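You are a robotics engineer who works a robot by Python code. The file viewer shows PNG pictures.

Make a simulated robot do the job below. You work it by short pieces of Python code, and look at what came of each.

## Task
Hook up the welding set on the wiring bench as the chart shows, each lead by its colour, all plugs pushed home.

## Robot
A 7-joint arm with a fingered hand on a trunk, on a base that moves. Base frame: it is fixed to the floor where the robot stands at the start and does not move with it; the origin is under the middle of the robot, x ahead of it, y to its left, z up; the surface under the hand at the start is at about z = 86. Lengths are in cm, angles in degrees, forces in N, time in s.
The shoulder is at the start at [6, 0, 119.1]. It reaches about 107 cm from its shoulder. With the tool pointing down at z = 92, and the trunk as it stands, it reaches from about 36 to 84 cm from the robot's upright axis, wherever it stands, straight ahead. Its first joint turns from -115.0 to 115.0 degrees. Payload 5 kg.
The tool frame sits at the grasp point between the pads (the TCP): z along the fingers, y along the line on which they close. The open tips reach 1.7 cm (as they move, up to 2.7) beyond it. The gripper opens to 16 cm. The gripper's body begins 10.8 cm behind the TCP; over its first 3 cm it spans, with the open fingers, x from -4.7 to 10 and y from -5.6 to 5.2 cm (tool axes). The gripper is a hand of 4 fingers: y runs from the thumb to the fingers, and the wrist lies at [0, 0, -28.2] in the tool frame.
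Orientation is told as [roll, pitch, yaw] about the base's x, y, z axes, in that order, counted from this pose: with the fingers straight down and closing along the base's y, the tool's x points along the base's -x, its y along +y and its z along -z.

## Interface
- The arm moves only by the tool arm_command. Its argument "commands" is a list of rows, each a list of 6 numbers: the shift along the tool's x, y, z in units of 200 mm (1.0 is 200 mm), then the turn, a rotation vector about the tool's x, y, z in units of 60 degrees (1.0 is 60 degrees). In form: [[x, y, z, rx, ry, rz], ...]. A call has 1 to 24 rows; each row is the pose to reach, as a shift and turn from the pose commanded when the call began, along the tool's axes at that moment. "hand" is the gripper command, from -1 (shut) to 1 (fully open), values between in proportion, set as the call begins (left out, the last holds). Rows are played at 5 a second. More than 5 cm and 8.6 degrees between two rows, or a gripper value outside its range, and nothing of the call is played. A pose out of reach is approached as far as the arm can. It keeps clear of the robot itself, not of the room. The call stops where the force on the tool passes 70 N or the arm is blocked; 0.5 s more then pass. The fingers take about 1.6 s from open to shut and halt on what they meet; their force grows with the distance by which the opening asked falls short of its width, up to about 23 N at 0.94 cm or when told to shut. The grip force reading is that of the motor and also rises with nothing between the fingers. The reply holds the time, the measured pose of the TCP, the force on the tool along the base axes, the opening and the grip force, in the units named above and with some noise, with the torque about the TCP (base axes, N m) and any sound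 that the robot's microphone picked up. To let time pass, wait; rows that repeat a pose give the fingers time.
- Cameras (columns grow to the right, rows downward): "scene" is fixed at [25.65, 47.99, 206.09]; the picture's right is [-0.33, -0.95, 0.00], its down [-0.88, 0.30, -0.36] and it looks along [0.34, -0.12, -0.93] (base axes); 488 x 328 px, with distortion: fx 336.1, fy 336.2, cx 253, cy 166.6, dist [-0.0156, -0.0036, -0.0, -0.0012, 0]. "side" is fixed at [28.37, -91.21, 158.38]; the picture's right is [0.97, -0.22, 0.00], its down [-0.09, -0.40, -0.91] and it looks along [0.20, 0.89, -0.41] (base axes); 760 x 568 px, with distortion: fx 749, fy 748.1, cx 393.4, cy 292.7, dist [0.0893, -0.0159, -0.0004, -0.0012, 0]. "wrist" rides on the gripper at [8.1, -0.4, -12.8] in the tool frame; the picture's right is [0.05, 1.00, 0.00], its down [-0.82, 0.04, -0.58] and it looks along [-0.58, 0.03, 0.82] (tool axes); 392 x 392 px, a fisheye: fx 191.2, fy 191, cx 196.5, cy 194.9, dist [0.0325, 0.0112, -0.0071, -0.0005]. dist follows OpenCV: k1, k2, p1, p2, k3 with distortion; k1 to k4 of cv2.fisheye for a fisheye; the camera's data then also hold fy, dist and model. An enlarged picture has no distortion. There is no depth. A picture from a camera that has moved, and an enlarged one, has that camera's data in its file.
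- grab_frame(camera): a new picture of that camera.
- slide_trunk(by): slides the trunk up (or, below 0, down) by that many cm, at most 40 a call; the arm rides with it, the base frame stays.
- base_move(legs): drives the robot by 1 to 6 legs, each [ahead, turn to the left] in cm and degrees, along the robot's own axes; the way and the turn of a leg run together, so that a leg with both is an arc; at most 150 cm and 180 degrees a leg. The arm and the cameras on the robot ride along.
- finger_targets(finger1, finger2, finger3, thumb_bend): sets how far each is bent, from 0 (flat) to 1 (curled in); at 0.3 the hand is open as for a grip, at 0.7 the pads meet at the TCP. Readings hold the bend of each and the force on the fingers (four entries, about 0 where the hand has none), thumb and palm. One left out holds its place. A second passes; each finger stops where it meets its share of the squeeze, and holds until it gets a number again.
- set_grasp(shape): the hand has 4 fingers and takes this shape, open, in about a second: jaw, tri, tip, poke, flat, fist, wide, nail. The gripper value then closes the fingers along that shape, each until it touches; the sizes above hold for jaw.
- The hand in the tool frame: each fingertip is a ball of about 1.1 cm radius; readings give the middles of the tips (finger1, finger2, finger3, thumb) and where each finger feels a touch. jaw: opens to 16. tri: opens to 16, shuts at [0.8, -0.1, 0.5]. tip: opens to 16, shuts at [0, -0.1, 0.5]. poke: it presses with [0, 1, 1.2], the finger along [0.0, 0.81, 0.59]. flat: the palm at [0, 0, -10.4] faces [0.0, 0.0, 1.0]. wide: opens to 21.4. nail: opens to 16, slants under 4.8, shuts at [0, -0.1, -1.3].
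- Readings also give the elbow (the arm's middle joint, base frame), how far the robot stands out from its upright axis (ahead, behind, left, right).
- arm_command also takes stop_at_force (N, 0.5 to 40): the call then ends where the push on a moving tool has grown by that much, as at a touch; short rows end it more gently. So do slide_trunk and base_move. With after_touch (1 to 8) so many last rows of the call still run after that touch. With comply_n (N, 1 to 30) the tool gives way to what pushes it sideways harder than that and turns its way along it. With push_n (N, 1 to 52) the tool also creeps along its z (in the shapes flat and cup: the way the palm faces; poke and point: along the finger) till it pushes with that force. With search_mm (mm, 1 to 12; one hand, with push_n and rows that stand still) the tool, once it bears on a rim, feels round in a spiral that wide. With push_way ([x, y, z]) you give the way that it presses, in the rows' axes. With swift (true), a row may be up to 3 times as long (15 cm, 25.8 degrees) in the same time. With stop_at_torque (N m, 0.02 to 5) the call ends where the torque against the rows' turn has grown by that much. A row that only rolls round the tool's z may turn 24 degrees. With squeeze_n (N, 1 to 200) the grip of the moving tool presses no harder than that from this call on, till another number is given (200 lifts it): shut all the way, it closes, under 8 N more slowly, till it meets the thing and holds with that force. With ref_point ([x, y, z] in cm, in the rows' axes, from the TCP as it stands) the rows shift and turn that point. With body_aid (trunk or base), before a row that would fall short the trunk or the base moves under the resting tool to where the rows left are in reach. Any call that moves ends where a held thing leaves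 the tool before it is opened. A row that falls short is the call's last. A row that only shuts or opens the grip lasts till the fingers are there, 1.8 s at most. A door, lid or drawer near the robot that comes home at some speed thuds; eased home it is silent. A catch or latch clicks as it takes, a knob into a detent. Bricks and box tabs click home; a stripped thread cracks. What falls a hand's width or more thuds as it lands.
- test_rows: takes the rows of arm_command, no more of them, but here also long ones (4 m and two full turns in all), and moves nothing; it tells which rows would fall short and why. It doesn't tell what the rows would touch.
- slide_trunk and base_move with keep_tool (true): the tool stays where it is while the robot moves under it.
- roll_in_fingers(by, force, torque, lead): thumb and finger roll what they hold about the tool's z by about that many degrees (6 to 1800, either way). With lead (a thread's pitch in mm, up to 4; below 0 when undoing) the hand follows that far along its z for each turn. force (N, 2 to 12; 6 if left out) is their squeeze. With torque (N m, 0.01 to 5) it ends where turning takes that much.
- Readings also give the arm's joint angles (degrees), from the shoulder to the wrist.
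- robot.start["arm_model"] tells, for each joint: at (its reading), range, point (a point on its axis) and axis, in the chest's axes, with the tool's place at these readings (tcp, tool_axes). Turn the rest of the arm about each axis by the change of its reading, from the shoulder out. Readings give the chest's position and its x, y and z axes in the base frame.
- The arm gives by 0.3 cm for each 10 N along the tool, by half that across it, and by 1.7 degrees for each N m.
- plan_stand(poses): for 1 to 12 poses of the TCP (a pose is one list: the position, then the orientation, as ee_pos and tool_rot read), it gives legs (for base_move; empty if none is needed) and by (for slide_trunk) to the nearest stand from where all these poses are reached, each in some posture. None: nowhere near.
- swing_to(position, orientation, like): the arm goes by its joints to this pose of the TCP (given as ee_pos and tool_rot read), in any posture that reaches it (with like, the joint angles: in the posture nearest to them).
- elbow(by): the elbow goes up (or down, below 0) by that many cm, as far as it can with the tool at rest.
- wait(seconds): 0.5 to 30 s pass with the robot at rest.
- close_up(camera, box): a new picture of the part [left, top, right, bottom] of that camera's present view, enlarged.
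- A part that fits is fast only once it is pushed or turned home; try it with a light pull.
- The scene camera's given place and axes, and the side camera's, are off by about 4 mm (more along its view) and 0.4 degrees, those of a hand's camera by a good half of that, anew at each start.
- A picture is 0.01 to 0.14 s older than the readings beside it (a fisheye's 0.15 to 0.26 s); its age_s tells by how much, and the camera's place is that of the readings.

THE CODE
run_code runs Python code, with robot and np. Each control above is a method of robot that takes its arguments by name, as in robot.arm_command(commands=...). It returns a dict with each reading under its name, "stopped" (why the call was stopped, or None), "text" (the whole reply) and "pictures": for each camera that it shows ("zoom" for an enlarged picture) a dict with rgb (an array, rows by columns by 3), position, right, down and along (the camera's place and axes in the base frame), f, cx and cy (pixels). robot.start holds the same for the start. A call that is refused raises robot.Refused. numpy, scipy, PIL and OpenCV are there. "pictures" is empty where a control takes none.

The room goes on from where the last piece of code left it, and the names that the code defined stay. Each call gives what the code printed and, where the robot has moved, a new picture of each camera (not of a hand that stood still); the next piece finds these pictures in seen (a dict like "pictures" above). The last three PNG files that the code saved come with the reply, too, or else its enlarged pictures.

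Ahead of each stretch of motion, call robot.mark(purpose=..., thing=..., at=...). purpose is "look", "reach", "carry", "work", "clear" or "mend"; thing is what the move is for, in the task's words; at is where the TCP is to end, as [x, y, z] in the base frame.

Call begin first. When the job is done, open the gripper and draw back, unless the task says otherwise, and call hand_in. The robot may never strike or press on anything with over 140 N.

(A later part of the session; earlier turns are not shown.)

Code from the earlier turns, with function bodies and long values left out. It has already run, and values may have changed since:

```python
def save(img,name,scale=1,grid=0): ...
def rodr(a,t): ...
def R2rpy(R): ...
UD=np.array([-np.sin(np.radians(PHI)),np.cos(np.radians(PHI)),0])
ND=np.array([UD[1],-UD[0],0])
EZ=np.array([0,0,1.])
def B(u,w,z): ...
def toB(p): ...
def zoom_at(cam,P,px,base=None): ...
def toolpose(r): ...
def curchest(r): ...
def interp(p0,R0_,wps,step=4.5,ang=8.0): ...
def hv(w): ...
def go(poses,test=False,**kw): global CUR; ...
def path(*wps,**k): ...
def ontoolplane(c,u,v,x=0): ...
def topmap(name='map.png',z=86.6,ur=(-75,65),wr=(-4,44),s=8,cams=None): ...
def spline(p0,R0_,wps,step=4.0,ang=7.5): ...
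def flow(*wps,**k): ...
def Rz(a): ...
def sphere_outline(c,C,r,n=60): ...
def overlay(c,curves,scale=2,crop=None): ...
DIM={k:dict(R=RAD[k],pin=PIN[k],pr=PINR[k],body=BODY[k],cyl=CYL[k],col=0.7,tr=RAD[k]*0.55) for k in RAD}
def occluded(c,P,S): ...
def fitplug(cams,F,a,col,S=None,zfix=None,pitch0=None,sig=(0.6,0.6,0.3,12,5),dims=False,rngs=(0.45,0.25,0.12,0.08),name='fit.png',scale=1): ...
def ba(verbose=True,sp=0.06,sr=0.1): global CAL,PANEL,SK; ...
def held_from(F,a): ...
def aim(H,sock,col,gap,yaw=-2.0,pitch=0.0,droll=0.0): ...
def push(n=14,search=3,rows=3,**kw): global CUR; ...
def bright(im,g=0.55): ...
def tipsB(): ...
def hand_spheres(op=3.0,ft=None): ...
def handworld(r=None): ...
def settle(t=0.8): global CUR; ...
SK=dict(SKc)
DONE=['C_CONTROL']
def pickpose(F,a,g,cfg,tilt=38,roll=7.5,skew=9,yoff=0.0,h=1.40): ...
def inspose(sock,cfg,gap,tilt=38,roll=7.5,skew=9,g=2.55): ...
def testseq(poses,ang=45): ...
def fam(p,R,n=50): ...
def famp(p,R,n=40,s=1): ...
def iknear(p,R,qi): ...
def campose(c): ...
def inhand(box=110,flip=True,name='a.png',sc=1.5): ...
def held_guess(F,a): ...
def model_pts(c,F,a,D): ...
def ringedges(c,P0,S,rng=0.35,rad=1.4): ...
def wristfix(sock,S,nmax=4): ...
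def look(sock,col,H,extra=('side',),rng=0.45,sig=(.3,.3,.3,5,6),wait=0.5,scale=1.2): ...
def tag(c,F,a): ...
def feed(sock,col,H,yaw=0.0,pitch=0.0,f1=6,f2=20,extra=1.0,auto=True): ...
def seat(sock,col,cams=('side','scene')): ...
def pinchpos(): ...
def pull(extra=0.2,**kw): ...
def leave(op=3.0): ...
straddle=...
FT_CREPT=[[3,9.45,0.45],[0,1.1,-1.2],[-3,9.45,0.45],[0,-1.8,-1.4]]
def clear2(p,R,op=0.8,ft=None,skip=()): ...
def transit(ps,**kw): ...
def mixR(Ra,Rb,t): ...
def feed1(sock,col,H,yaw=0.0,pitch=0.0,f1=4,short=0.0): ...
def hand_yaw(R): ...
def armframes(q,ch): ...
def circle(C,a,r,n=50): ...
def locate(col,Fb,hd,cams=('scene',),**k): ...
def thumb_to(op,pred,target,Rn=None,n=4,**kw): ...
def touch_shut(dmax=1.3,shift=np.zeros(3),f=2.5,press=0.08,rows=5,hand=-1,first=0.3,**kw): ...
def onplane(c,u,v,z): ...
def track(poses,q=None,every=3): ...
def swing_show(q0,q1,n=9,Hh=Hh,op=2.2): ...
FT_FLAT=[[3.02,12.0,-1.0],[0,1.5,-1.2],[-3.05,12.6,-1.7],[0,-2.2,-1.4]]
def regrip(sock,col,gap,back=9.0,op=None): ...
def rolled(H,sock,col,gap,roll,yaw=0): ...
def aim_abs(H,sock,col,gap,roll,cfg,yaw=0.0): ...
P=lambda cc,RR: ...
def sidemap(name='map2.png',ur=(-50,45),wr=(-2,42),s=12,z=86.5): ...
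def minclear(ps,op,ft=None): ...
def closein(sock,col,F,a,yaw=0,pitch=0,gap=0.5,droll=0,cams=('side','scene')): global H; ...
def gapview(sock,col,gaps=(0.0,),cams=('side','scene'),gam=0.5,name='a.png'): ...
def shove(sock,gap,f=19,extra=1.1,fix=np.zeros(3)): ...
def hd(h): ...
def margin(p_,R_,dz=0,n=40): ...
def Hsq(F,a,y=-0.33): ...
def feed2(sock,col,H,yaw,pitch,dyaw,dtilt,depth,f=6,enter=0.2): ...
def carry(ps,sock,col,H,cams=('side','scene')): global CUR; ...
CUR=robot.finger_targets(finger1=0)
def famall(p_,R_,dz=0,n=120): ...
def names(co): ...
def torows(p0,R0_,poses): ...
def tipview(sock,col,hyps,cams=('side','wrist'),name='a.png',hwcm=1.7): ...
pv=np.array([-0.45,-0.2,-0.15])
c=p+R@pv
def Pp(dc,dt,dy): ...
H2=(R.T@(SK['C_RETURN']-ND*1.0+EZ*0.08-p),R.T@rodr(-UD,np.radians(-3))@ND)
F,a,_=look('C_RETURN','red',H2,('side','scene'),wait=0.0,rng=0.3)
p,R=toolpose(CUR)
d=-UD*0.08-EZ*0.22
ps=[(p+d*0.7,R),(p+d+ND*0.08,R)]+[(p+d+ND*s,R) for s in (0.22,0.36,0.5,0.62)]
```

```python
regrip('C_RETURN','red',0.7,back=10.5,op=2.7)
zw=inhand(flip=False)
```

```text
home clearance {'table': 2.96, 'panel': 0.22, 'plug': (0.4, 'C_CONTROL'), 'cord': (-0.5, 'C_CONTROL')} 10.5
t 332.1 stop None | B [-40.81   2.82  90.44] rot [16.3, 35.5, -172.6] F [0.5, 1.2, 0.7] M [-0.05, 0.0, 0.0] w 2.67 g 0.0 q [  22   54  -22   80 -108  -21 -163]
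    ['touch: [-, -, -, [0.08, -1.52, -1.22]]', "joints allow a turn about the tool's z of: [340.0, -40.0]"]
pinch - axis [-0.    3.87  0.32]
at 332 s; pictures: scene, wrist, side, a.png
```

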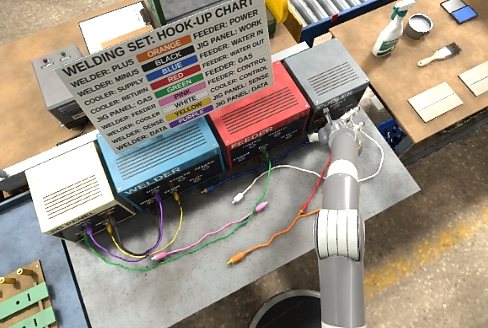

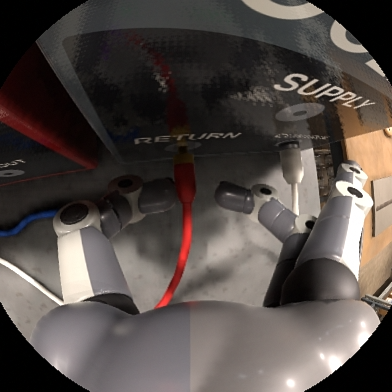

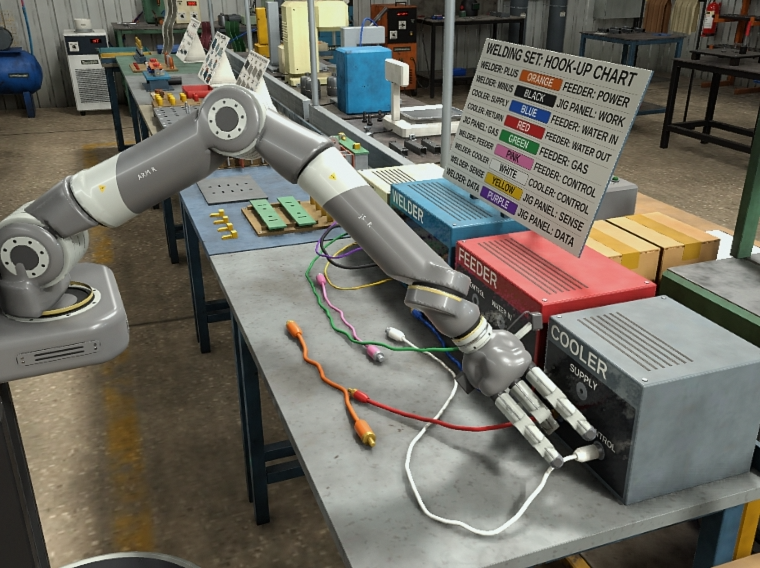

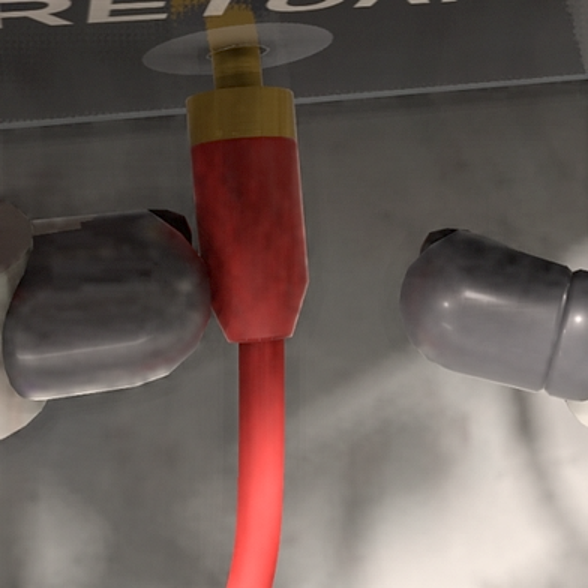

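```python
s=shove('C_RETURN',0.75,f=21,extra=1.15,fix=UD*0.22-EZ*0.22-ND*0.12); print(s)
settle(0.1); gapview('C_RETURN','red',(0.0,),cams=('wrist','scene'))
```

```text
t 335.7 stop stopped in row 14: the force on the tool changed by as much as was asked; the commanded pose now lies on the row's line, as far along as the tool got | B [-40.73   2.05  90.14] rot [16.5, 35.2, -173.2] F [-5.6, -0.9, 1.2] M [-0.15, -0.01, -0.16] w 0.69 g 22.7 q [  20   56  -24   78 -109  -22 -160]
    ['touch: [-, [0.24, 0.22, -1.29], -, [0.24, -1.26, -1.11]]', "joints allow a turn about the tool's z of: [330.0, -40.0]", 'heard: snap', "stopped in row 14: the force on the tool changed by as much as was asked; the commanded pose now lies on the row's line, as far along as the tool got"]
went [ 0.14 -0.78 -0.21] [0.0, 19.9, 0.0, 0.0, 22.7, 0.0] [0.26, 0.75, 0.18, 0.55]
True
at 336 s; pictures: scene, wrist, side, a.png
```

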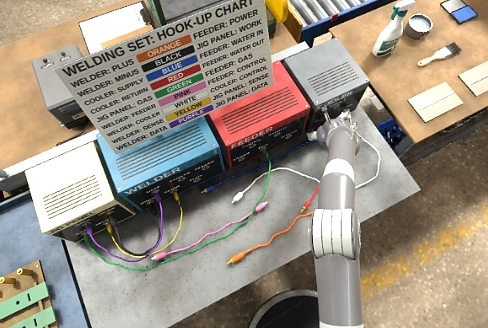

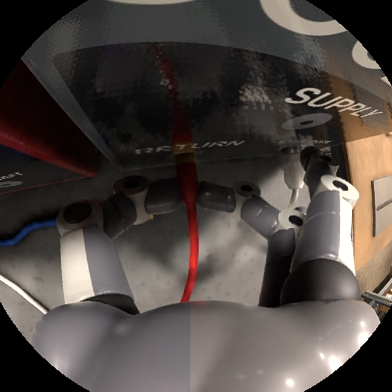

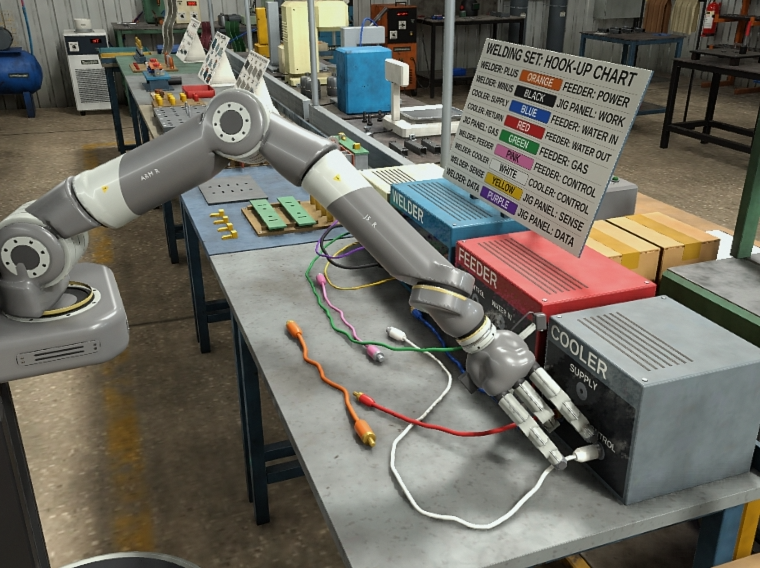

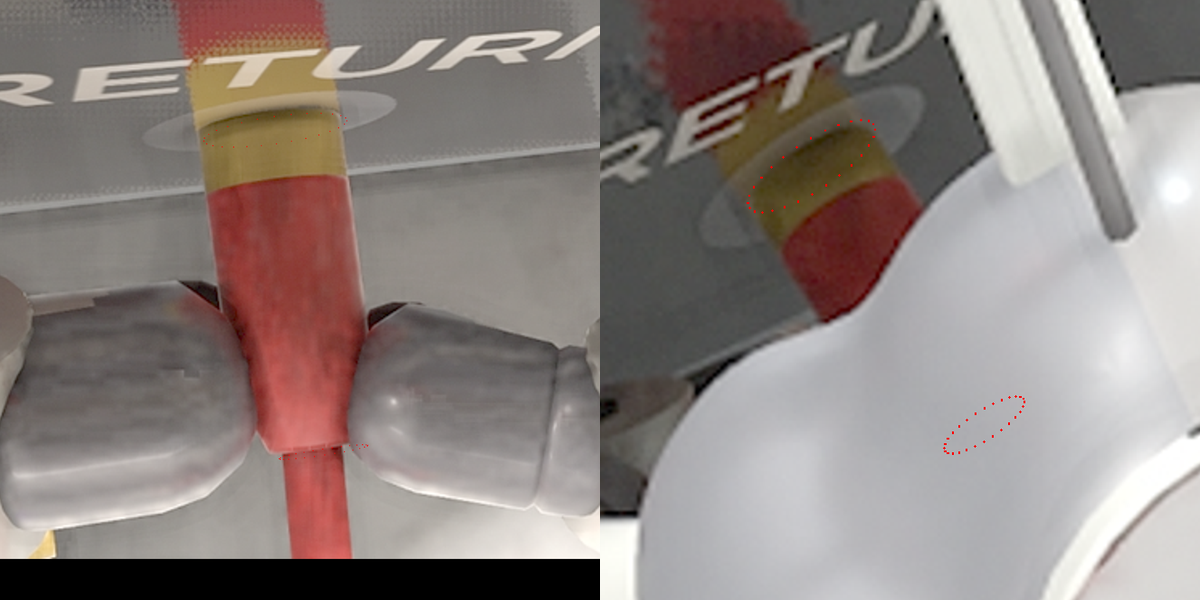

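```python
robot.mark(purpose='work',thing='light pull on red plug',at=(toolpose(CUR)[0]-ND*0.5).tolist())
pull(0.3); DONE.append('C_RETURN')
topmap(ur=(-45,25),wr=(-2,40),s=16)
z=zoom_at('side',B(-15,22,87),200); save(bright(z['rgb'],0.8),'a.png',1.0)
```

```text
t 336.8 stop None | B [-40.67   2.11  90.29] rot [16.4, 35.3, -172.9] F [3.4, -2.0, 0.9] M [-0.14, 0.06, -0.05] w 0.41 g 22.9 q [  21   55  -24   79 -109  -22 -161]
    ['mean force: [3.29, -1.96, 0.43]', 'touch: [-, [0.18, 0.3, -1.05], -, [0.17, -1.19, -1.17]]', "joints allow a turn about the tool's z of: [330.0, -40.0]"]
pull: went [0.16 0.13 0.28] [0.1, 19.8, 0.0, 0.1, 20.7, 0.0] [0.26, 0.74, 0.18, 0.56]
at 337 s; pictures: scene, wrist, side, map.png, a.png
```

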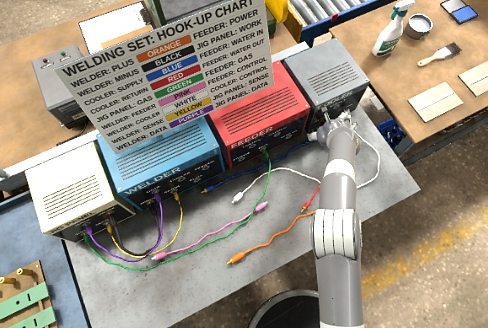

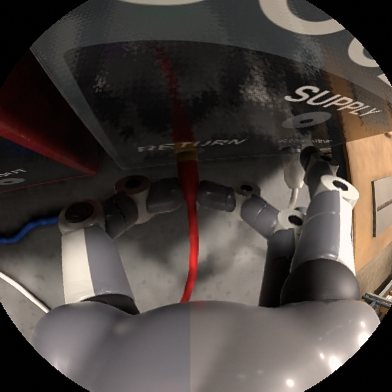

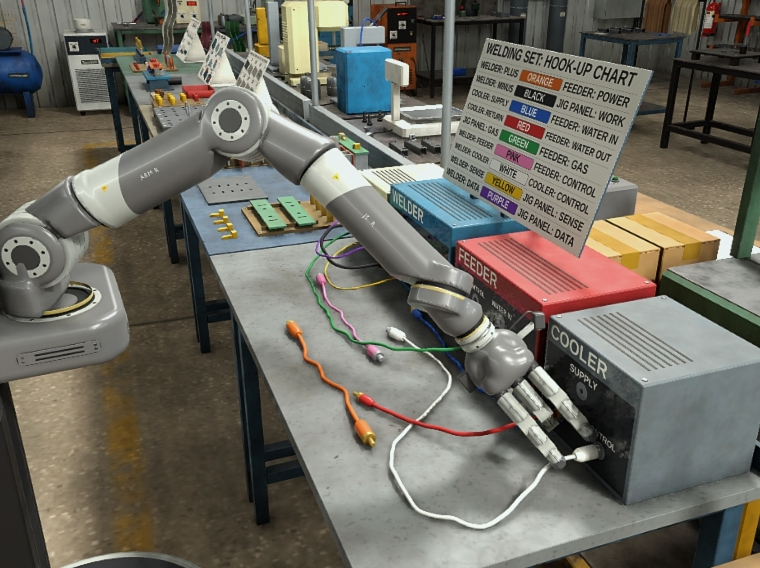

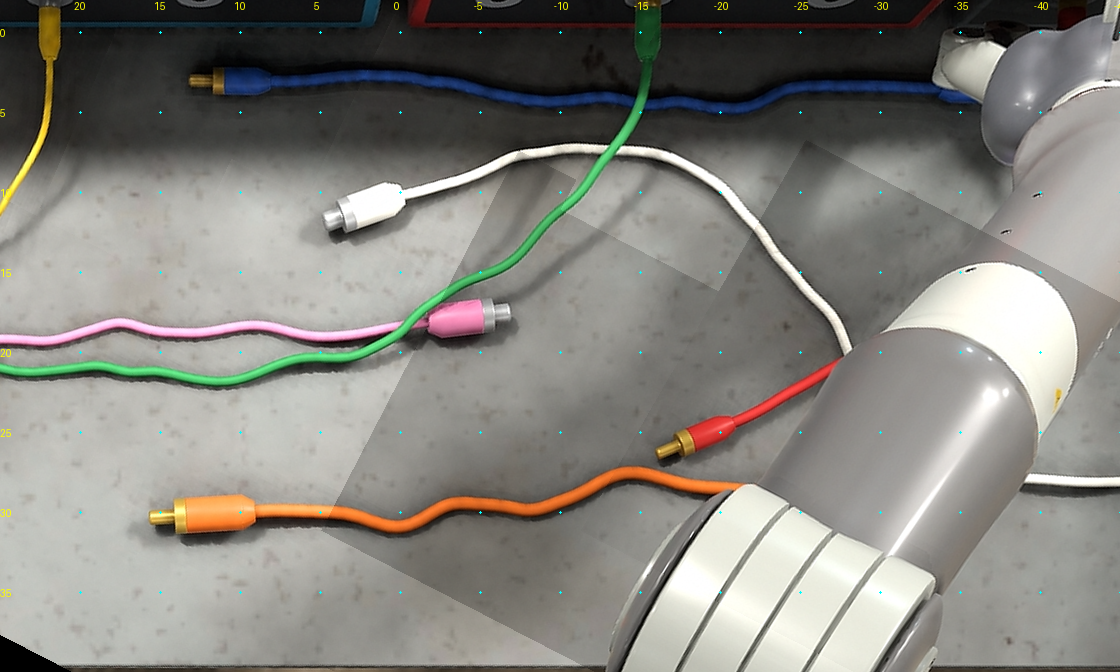

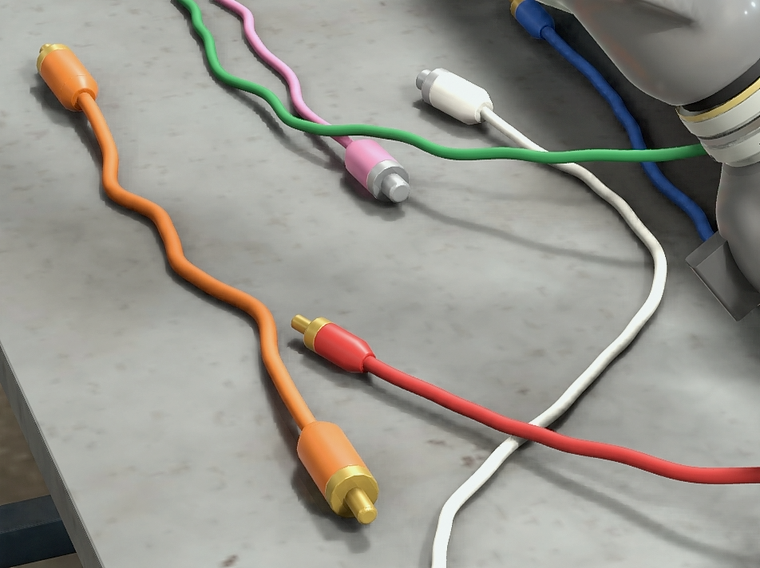

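```python
F,a=locate('red',(-17.5,25.8),113,cams=('scene','side'),zfix=None,sig=(.5,.5,.15,8,5))
a0=a.copy(); a0[2]=0; a0/=np.linalg.norm(a0); ch=curchest(CUR)
pp,Rp=pickpose(F,a0,2.5,'R',tilt=41,roll=8.5,skew=3); hov=pp+EZ*1.6; print(clear2(pp,Rp,2.7),toB(pp+Rp@np.array([0,2.2,-1.25])))
p,R=toolpose(CUR); hold,wp=leave()
w0=(p-ND*1.5+EZ*2.8,R)
wps=[(p-ND*6+EZ*7+UD*2,mixR(R,Rp,0.1)),(B(-27,20,97),mixR(R,Rp,0.65)),(hov+EZ*2.5-a0*0.8,Rp),(hov,Rp)]
ps=[w0]+spline(*w0,wps); print(len(ps),go(ps,test=True)[:60],minclear(ps[1:],2.7)); q=track(ps,every=5)
for rl in (8,14,20):
    pi,Ri=inspose('F_WOUT','R',0.5,tilt=35,roll=rl,skew=5,g=2.5); ps_,Rs_=inspose('F_WOUT','R',0,tilt=35,roll=rl,skew=10,g=3.15); ps_=ps_-EZ*0.6
    print(rl,clear2(pi,Ri,0.8,FT_FLAT),clear2(ps_,Rs_,0.8,FT_CREPT))
pi,Ri=inspose('F_WOUT','R',0.3,tilt=35,roll=14,skew=4,g=2.4)
ps2=spline(pp,Rp,[(pp+EZ*6,mixR(Rp,Ri,0.08)),(B(-22,18,96),mixR(Rp,Ri,0.6)),(pi-ND*6+EZ*2.5,Ri),(pi,Ri)]); track(ps2,q=q,every=3)
allp=ps[1::2]+ps2[1::2]+[ps2[-1]]; print(len(allp),go(allp,test=True)[:200])
```

```text
red face B [-17.36  25.85  86.79] head 112.7 pitch -0.2 sd [0.01 0.01 0.01 0.27 0.33] n [61, 60] {}
{'table': -0.0, 'panel': 8.62, 'plug': (9, ''), 'cord': (8.2, 'F_GAS')} [-20.66  27.07  88.  ]
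16 every row is in reach
fingertips at the last pose, as now be {'table': 1.6, 'panel': 4.85, 'plug': (5.2, 'C_RETURN'), 'cord': (4.6, 'C_RETURN')}
0 [-40.67   3.61  93.09] [  20   51  -24   82 -110  -23 -161] 0.0
5 [-33.97  13.92  97.24] [   5   49  -46   82 -124  -62 -102] 0.0
10 [-26.14  20.72  96.86] [  11   53  -40   71 -117 -101  -59] 0.0
15 [-19.03  25.59  88.35] [  20   64  -29   69 -104 -119  -33] 0.0
8 {'table': 4.03, 'panel': 0.7, 'plug': (1.6, 'F_GAS'), 'cord': (-0.2, 'F_GAS')} {'table': 2.08, 'panel': 0.27, 'plug': (0.1, 'F_GAS'), 'cord': (0.6, 'F_GAS')}
14 {'table': 3.67, 'panel': 0.65, 'plug': (2.0, 'F_GAS'), 'cord': (0.6, 'F_GAS')} {'table': 3.07, 'panel': 0.23, 'plug': (1.0, 'F_GAS'), 'cord': (-0.0, 'F_GAS')}
20 {'table': 3.25, 'panel': 0.6, 'plug': (2.6, 'F_GAS'), 'cord': (1.7, 'F_GAS')} {'table': 2.65, 'panel': 0.17, 'plug': (1.7, 'F_GAS'), 'cord': (-0.1, 'F_GAS')}
0 [-19.03  25.59  90.7 ] [  20   61  -29   71 -103 -120  -29] 0.0
3 [-19.48  24.52  94.54] [  23   54  -30   77  -97 -117  -16] 0.0
6 [-20.83  21.15  95.74] [  24   52  -31   82  -91 -109   -5] 0.0
9 [-22.31  17.2   95.96] [ 22  49 -34  87 -86 -96   4] 0.0
12 [-24.22  12.64  94.8 ] [ 17  48 -37  91 -81 -81  12] 0.0
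15 [-25.01   5.21  92.17] [ 12  53 -38  87 -78 -66  23] 0.0
16 [-25.01   1.58  90.59] [ 12  58 -36  79 -79 -66  27] 0.0
17 would fall short: row 16, 17 (row 16: the arm would meet the robot's body; short by 2.2 cm and 130.0 degrees; another posture of the arm reaches the last pose; with body_aid the robot looks for a plac
at 337 s; pictures: scene, wrist, side, fit.png
```

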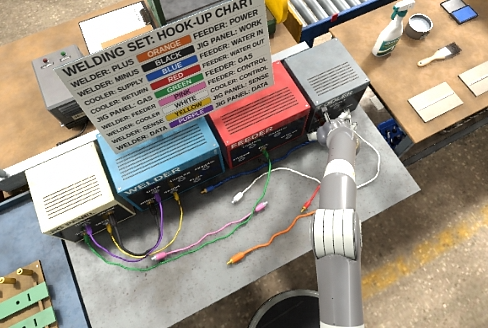

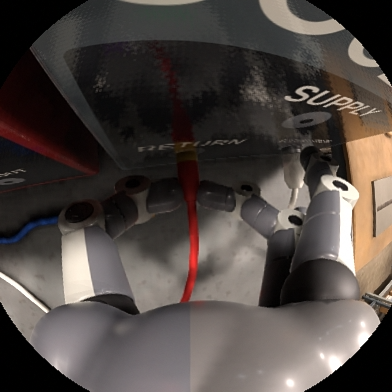

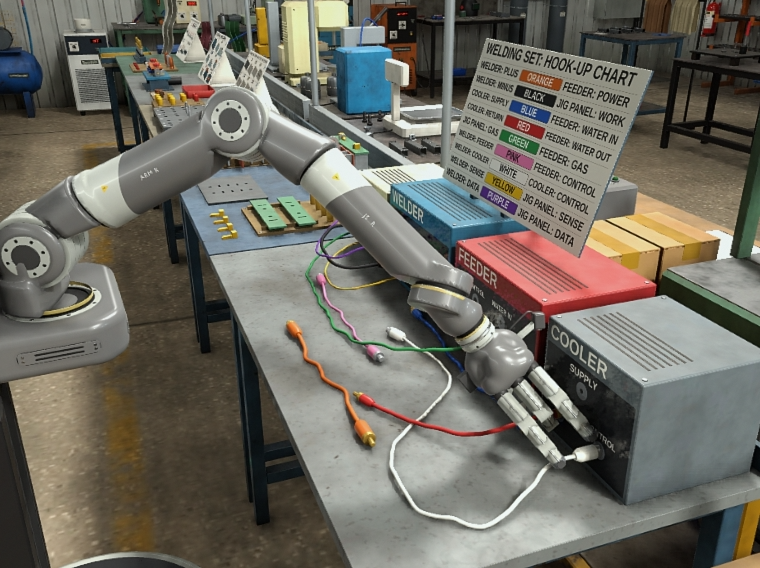

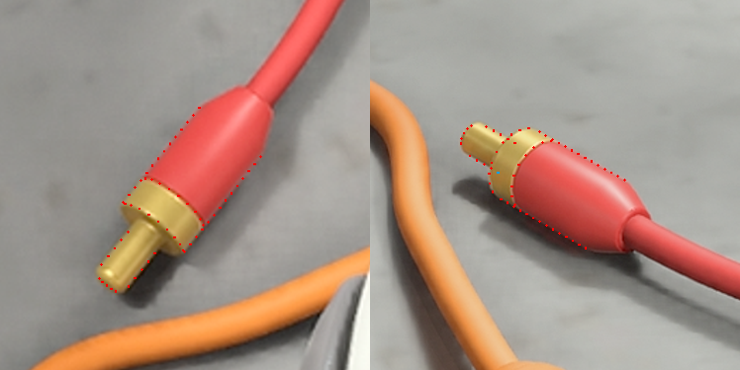

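```python
robot.mark(purpose='clear',thing='red plug in C_RETURN',at=w0[0].tolist())
go(hold+interp(p,R,[(*w0,1.6)]),hand=hv(2.7))
robot.mark(purpose='reach',thing='second red plug',at=hov.tolist())
if transit(flow(*wps)):
    settle(0.3); F2,a2=locate('red',toB(F)[:2],112.7,cams=('side','scene')); straddle(F2,a2,'red'); print(tipsB())
    gapview('C_CONTROL','white',(0.0,),name='b.png')
```

```text
t 339.5 stop None | B [-40.75   3.81  92.93] rot [16.4, 35.3, -172.9] F [0.0, 0.4, -0.1] M [-0.01, 0.0, -0.01] w 2.73 g 0.0 q [  20   51  -24   83 -110  -23 -162]
    ["joints allow a turn about the tool's z of: [330.0, -40.0]"]
t 342.9 stop None | B [-18.93  25.8   88.17] rot [10.7, -40.8, 117.5] F [-1.1, 0.1, -1.0] M [0.02, -0.04, -0.02] w 2.73 g 0.1 q [  20   64  -29   69 -105 -119  -33]
    ["joints allow a turn about the tool's z of: [200.0, -140.0]"]
red face B [-17.36  25.85  86.78] head 113.3 pitch -0.2 sd [0.01 0.01 0.03 0.36 0.57] n [3, 58] {}
[[-27.22  35.64  89.12]
 [-20.58  27.65  89.38]
 [-22.98  37.25  93.09]
 [-18.39  23.15  88.82]]
at 343 s; pictures: scene, wrist, side, fit.png, a.png, b.png
```

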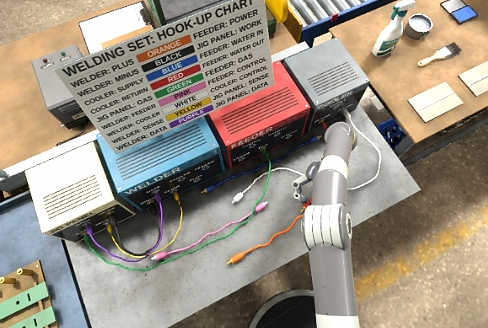

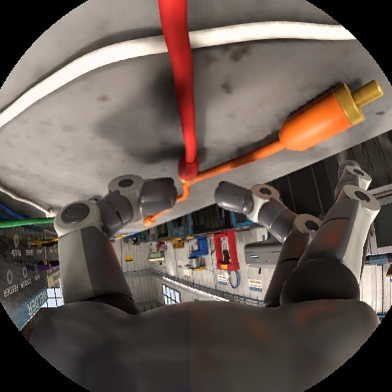

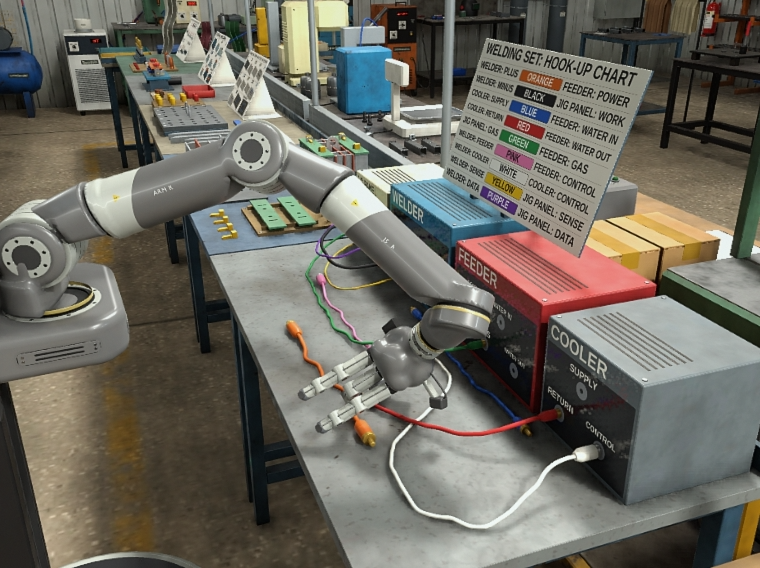

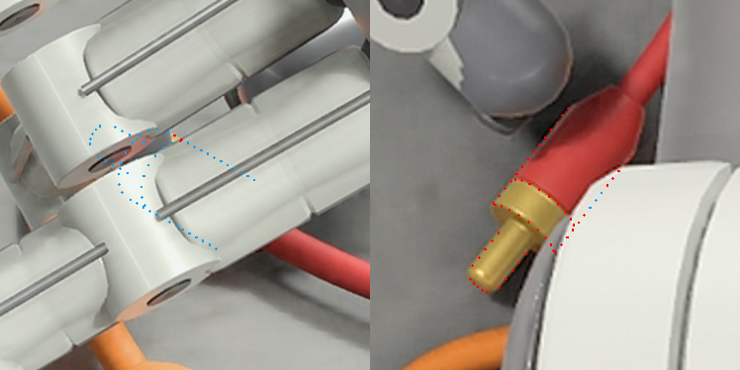

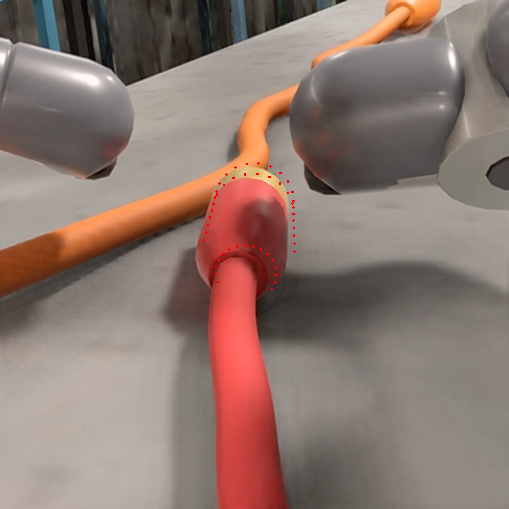

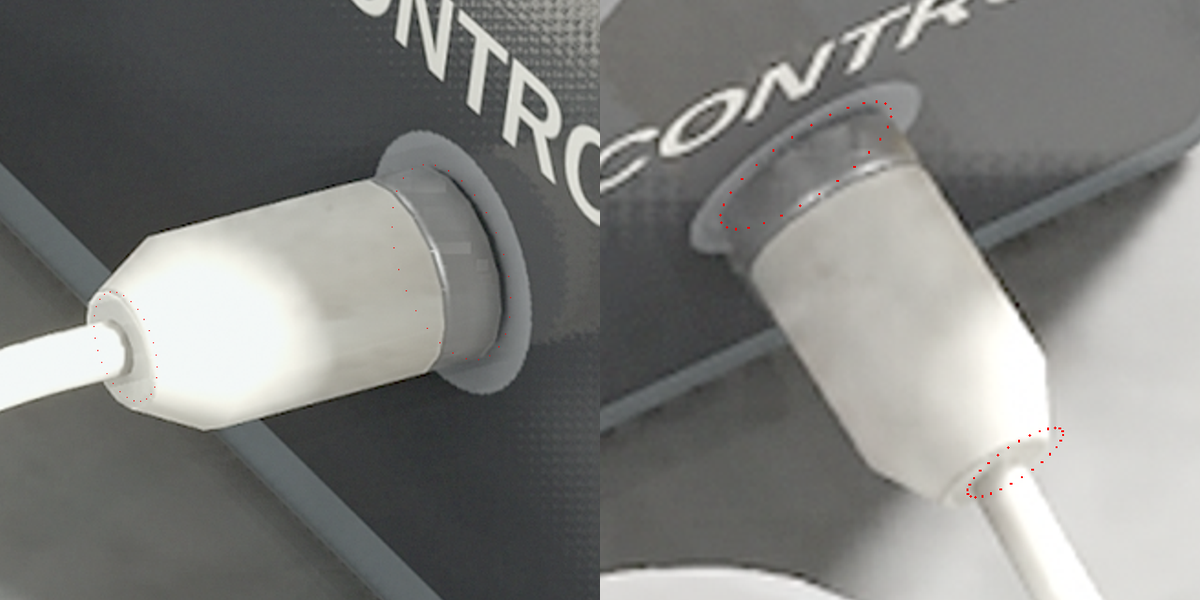

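```python
p,R=toolpose(CUR); yh=R[:,1].copy(); yh[2]=0; yh/=np.linalg.norm(yh)
touch_shut(dmax=2.3,shift=-yh*0.2,first=0.8,press=0.1)
zw=inhand(flip=True)
```

```text
t 344.9 stop stopped in row 8: the force on the tool changed by as much as was asked; the commanded pose now lies on the row's line, as far along as the tool got | B [-18.82  25.66  86.65] rot [10.6, -40.5, 117.6] F [-0.3, 0.9, 2.2] M [0.0, 0.0, -0.01] w 2.71 g 0.2 q [  20   65  -29   68 -105 -118  -34]
    ['touch: [-, -, -, [0.78, -2.66, -0.19]]', "joints allow a turn about the tool's z of: [200.0, -140.0]", "stopped in row 8: the force on the tool changed by as much as was asked; the commanded pose now lies on the row's line, as far along as the tool got"]
[87.54 87.84 91.52 87.29] [0.0, 0.0, 0.1, 0.1, 2.0, 0.0]
t 347.3 stop None | B [-18.97  25.79  86.59] rot [11.7, -40.2, 116.9] F [-0.9, -2.3, 3.5] M [-0.33, 0.27, 0.03] w 0.64 g 22.7 q [  19   65  -29   68 -105 -118  -34]
    ['mean force: [-0.55, -1.19, 2.54]', 'touch: [[3.55, 11.05, 0.09], [-0.11, 0.49, -0.39], -, [0.13, -1.03, -0.37]]', "joints allow a turn about the tool's z of: [200.0, -140.0]"]
[[3.01, 11.2, -0.55], [0.04, 1.32, -1.17], [-3.01, 9.57, 0.42], [-0.04, -1.92, -1.41]] [3.7, 18.5, 0.0, 0.1, 18.0, 0.0] [0.13, 0.73, 0.26, 0.58]
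[[-20.2   26.49  87.64]
 [-18.87  23.55  87.37]]
at 347 s; pictures: scene, wrist, side, a.png
```

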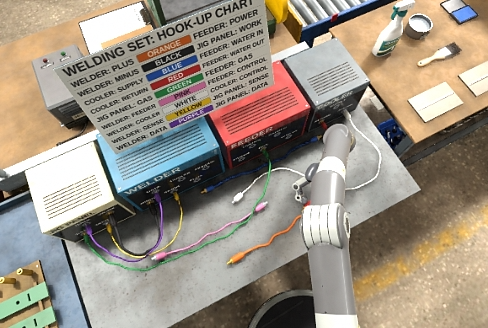

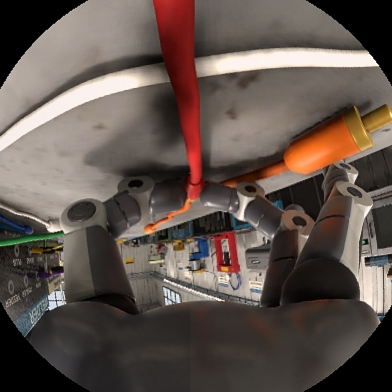

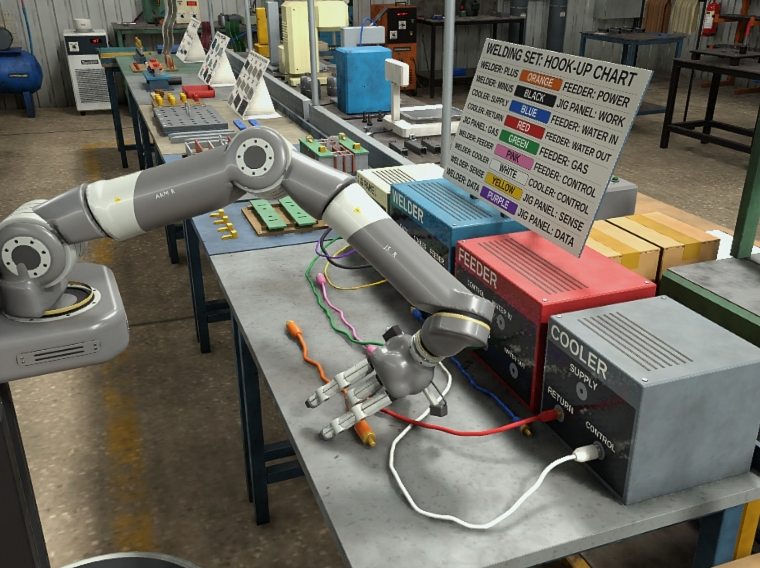

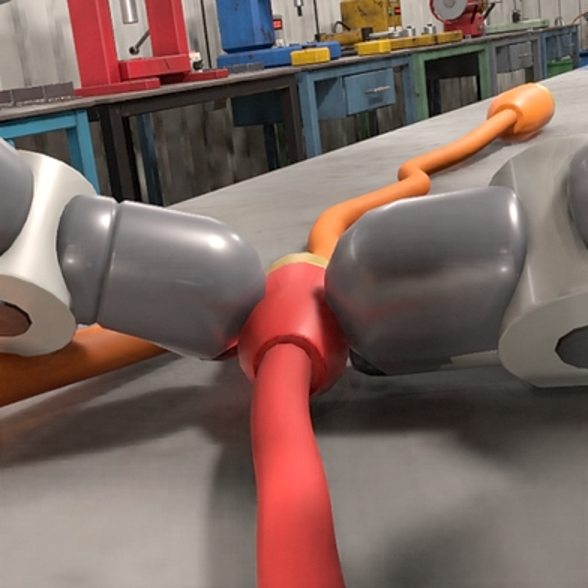

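```python
p,R=toolpose(CUR); H=Hsq(F,a0); print(H); ch=curchest(CUR)
pa,Ra=aim_abs(H,'F_WOUT','red',2.0,15,'R',yaw=3); print(toB(pa),R2rpy(Ra))
ps=path((p+EZ*1.0,R,0.8))+spline(p+EZ*1.0,R,[(B(-20.5,23.5,92.5),mixR(R,Ra,0.1)),(B(-23,16,96),mixR(R,Ra,0.65)),(pa-ND*2.2+EZ*2.7,Ra),(pa,Ra)],step=3,ang=7)
print(len(ps),minclear(ps[3:],1.0,FT_CREPT)); t=go((ps+[(pa+ND*3.3,Ra)])[-24:],test=True); print(t[:200])
if t.startswith('every'): F,a=carry(ps,'F_WOUT','red',H)
```

```text
(array([-1.25, -0.33,  0.71]), array([-0.76,  0.  ,  0.65]))
[-25.3    4.49  90.83] [ 19.34 -38.62  -1.04]
20 {'table': 3.71, 'panel': 1.64, 'plug': (2.5, 'F_GAS'), 'cord': (-0.1, 'F_GAS')}
every row is in reach
fingertips at the last pose, as now bent (base frame): [[69.2, 27.5, 92.5], [73.0, 17.8, 92.3], [74.7, 26.1, 95.2], [73.4, 14.7, 91.6]]
t 351.8 stop None | B [-25.25   4.42  91.11] rot [19.9, -39.4, -1.8] F [0.3, -0.2, -0.9] M [-0.03, 0.0, -0.02] w 0.47 g 15.1 q [ 16  53 -32  89 -72 -63  14]
    ['touch: [-, [0.05, 0.56, -0.16], -, [0.16, -1.04, -0.32]]', "joints allow a turn about the tool's z of: [160.0, -250.0]"]
[[3.03, 9.47, 0.43], [0.02, 1.22, -1.12], [-3.01, 9.45, 0.35], [-0.04, -1.8, -1.27]] [0.0, 18.6, 0.0, 0.0, 18.1, 0.0]
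[[3.04, 12.15, -1.18], [-0.02, 1.35, -1.11], [-2.97, 12.08, -1.16], [0.04, -1.77, -1.4]] [0.0, 9.7, 0.0, 0.0, 9.3, 0.0]
rings [('F_WOUT', 16), ('F_WIN', 69)] fix [ 0.02  0.03  0.08 -0.01 -0.03  0.08] rms 0.012
red face B [-25.65   2.76  91.28] head -1.5 pitch 8.5 sd [0.01 0.01 0.01 0.26 0.25] n [33, 38, 32] {}
tip - socket (u,w,z) [-0.15  1.72  0.49]
at 353 s; pictures: scene, wrist, side, fit.png
```

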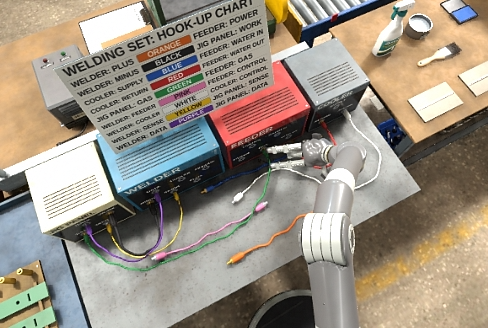

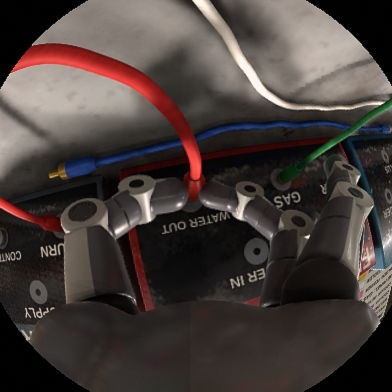

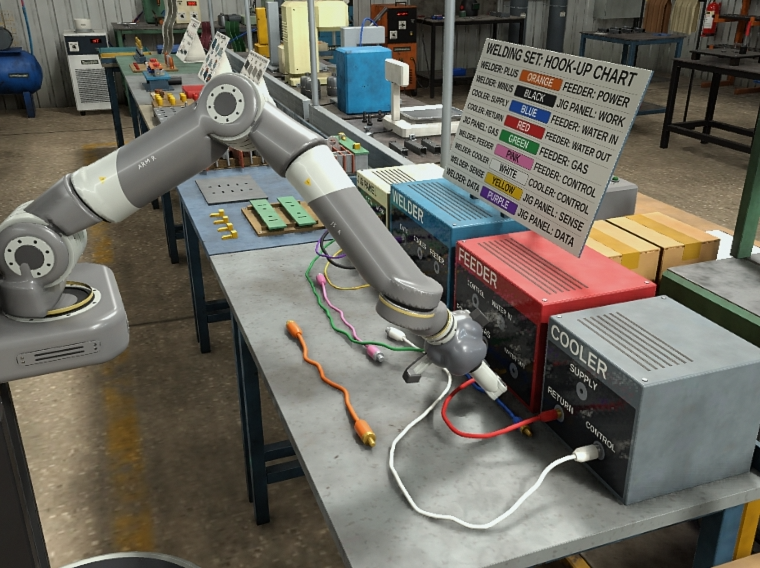

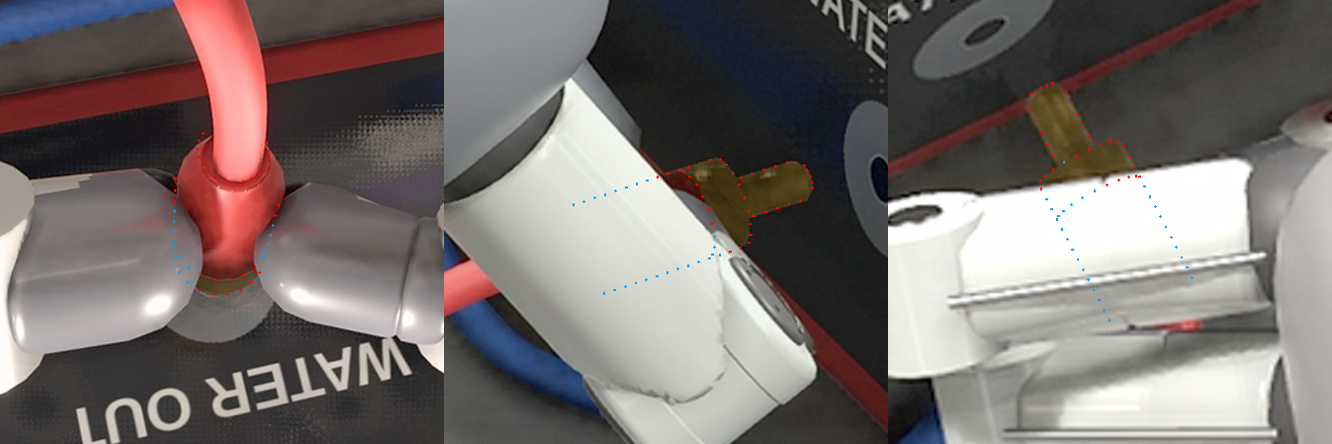

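```python
F,a=closein('F_WOUT','red',F,a,yaw=2,pitch=2.5)
```

```text
H (array([-1.37, -0.33,  0.77]), array([-0.85, -0.04,  0.52])) at the catch {'table': 3.83, 'panel': 0.07, 'plug': (2.1, 'F_GAS'), 'cord': (1.2, 'F_GAS')} 4.6
t 354.2 stop None | B [-25.4    3.28  90.82] rot [18.7, -33.4, 2.5] F [0.8, 0.3, 0.3] M [0.01, 0.0, 0.02] w 12.86 g 9.3 q [ 15  56 -34  80 -81 -67  26]
    ['touch: [-, [0.1, 0.5, -0.34], -, [0.11, -0.97, -0.18]]', "joints allow a turn about the tool's z of: [140.0, -200.0]"]
rings [('F_WOUT', 21), ('F_WIN', 37)] fix [ 0.02 -0.1   0.01  0.06  0.01 -0.09] rms 0.022
red face B [-25.6    1.33  90.82] head 1.1 pitch 4.6 sd [0.02 0.02 0.02 0.3  0.34] n [35, 20, 14] {}
tip - socket (u,w,z) [-0.03  0.28 -0.07]
at 354 s; pictures: scene, wrist, side, fit.png
```

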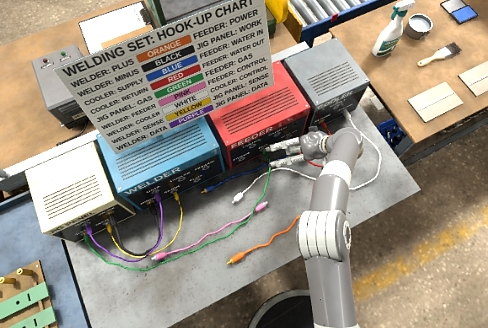

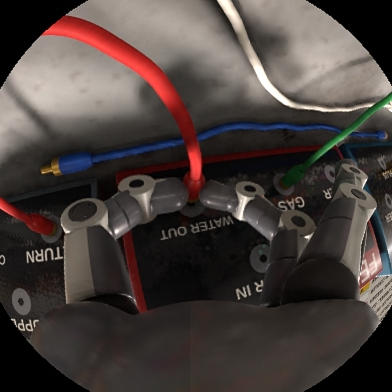

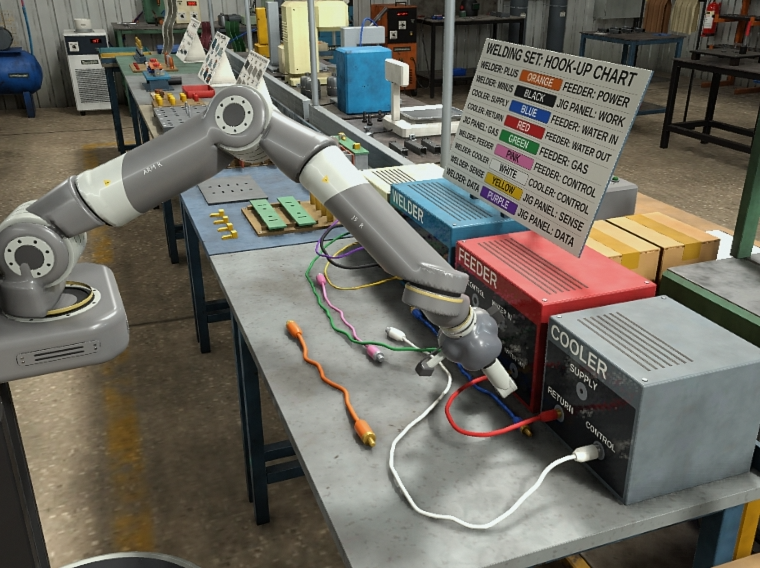

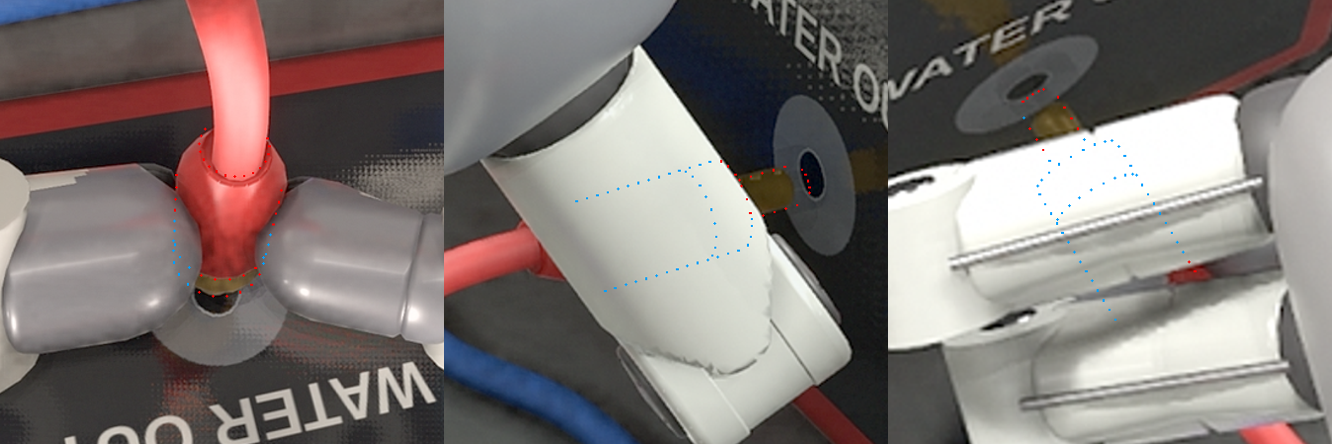

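```python
tipview('F_WOUT','red',[(0.0,0.65,-0.05),(0.0,0.65,-0.2)],cams=('side','scene'))
```

```text
at 354 s; pictures: a.png
```

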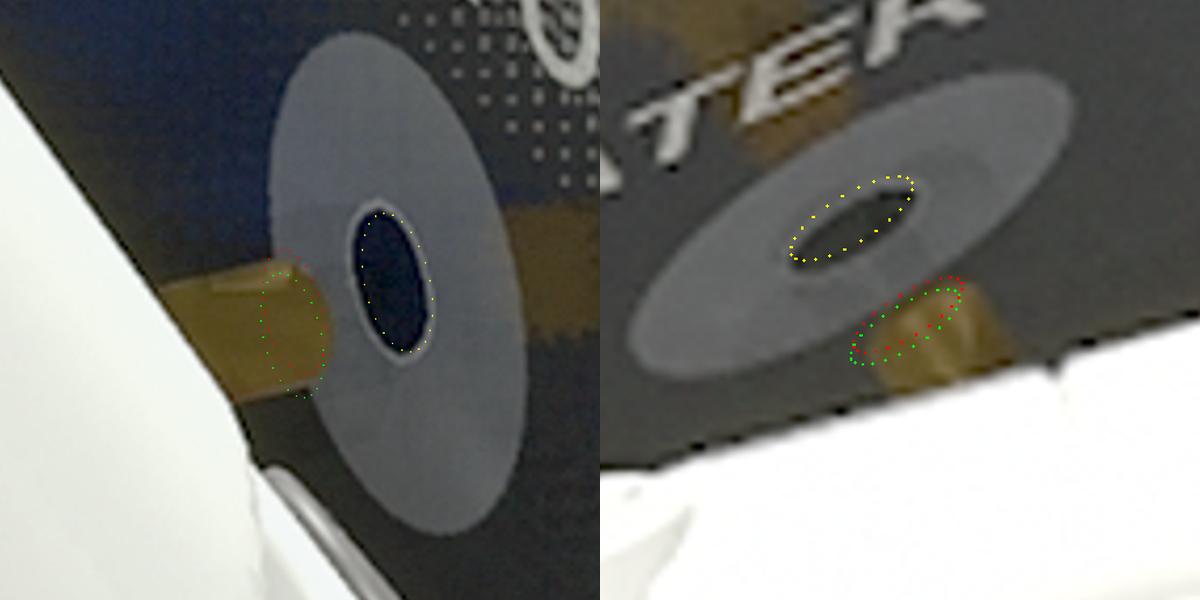

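```python
def from_tip(sock,col,t,head,pitch):
    a=Rz(head)@(ND*np.cos(np.radians(pitch))+EZ*np.sin(np.radians(pitch))); return SK[sock]+UD*t[0]-ND*t[1]+EZ*t[2]-a*DIM[col]['pin'],a
F,a=from_tip('F_WOUT','red',(-0.1,0.6,-0.05),1.3,4.0); H=held_from(F,a)
robot.mark(purpose='work',thing='red plug into F_WOUT',at=aim(H,'F_WOUT','red',-1.45,yaw=2)[0].tolist())
feed2('F_WOUT','red',H,1.8,2.0,2.0,0,1.1,f=6)
settle(0.1); gapview('F_WOUT','red',(0.55,),cams=('side','scene'))
```

```text
11 {'table': 4.15, 'panel': 0.38, 'plug': (2.8, 'F_GAS'), 'cord': (1.8, 'F_GAS')}
t 357.2 stop stopped in row 11: the force on the tool changed by as much as was asked; the commanded pose now lies on the row's line, as far along as the tool got | B [-25.44   1.67  91.13] rot [18.3, -31.0, 4.8] F [-2.1, -1.6, -1.0] M [-0.01, 0.01, -0.08] w 12.87 g 9.6 q [ 16  59 -34  74 -84 -70  33]
    ['touch: [-, [0.21, 0.44, -0.28], -, [-0.12, -1.0, -0.27]]', "joints allow a turn about the tool's z of: [140.0, -210.0]", "stopped in row 11: the force on the tool changed by as much as was asked; the commanded pose now lies on the row's line, as far along as the tool got"]
pinch short of its aim by 0.14 [0.1, 9.6, 0.0, 0.0, 10.5, 0.1]
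at 357 s; pictures: scene, wrist, side, a.png
```

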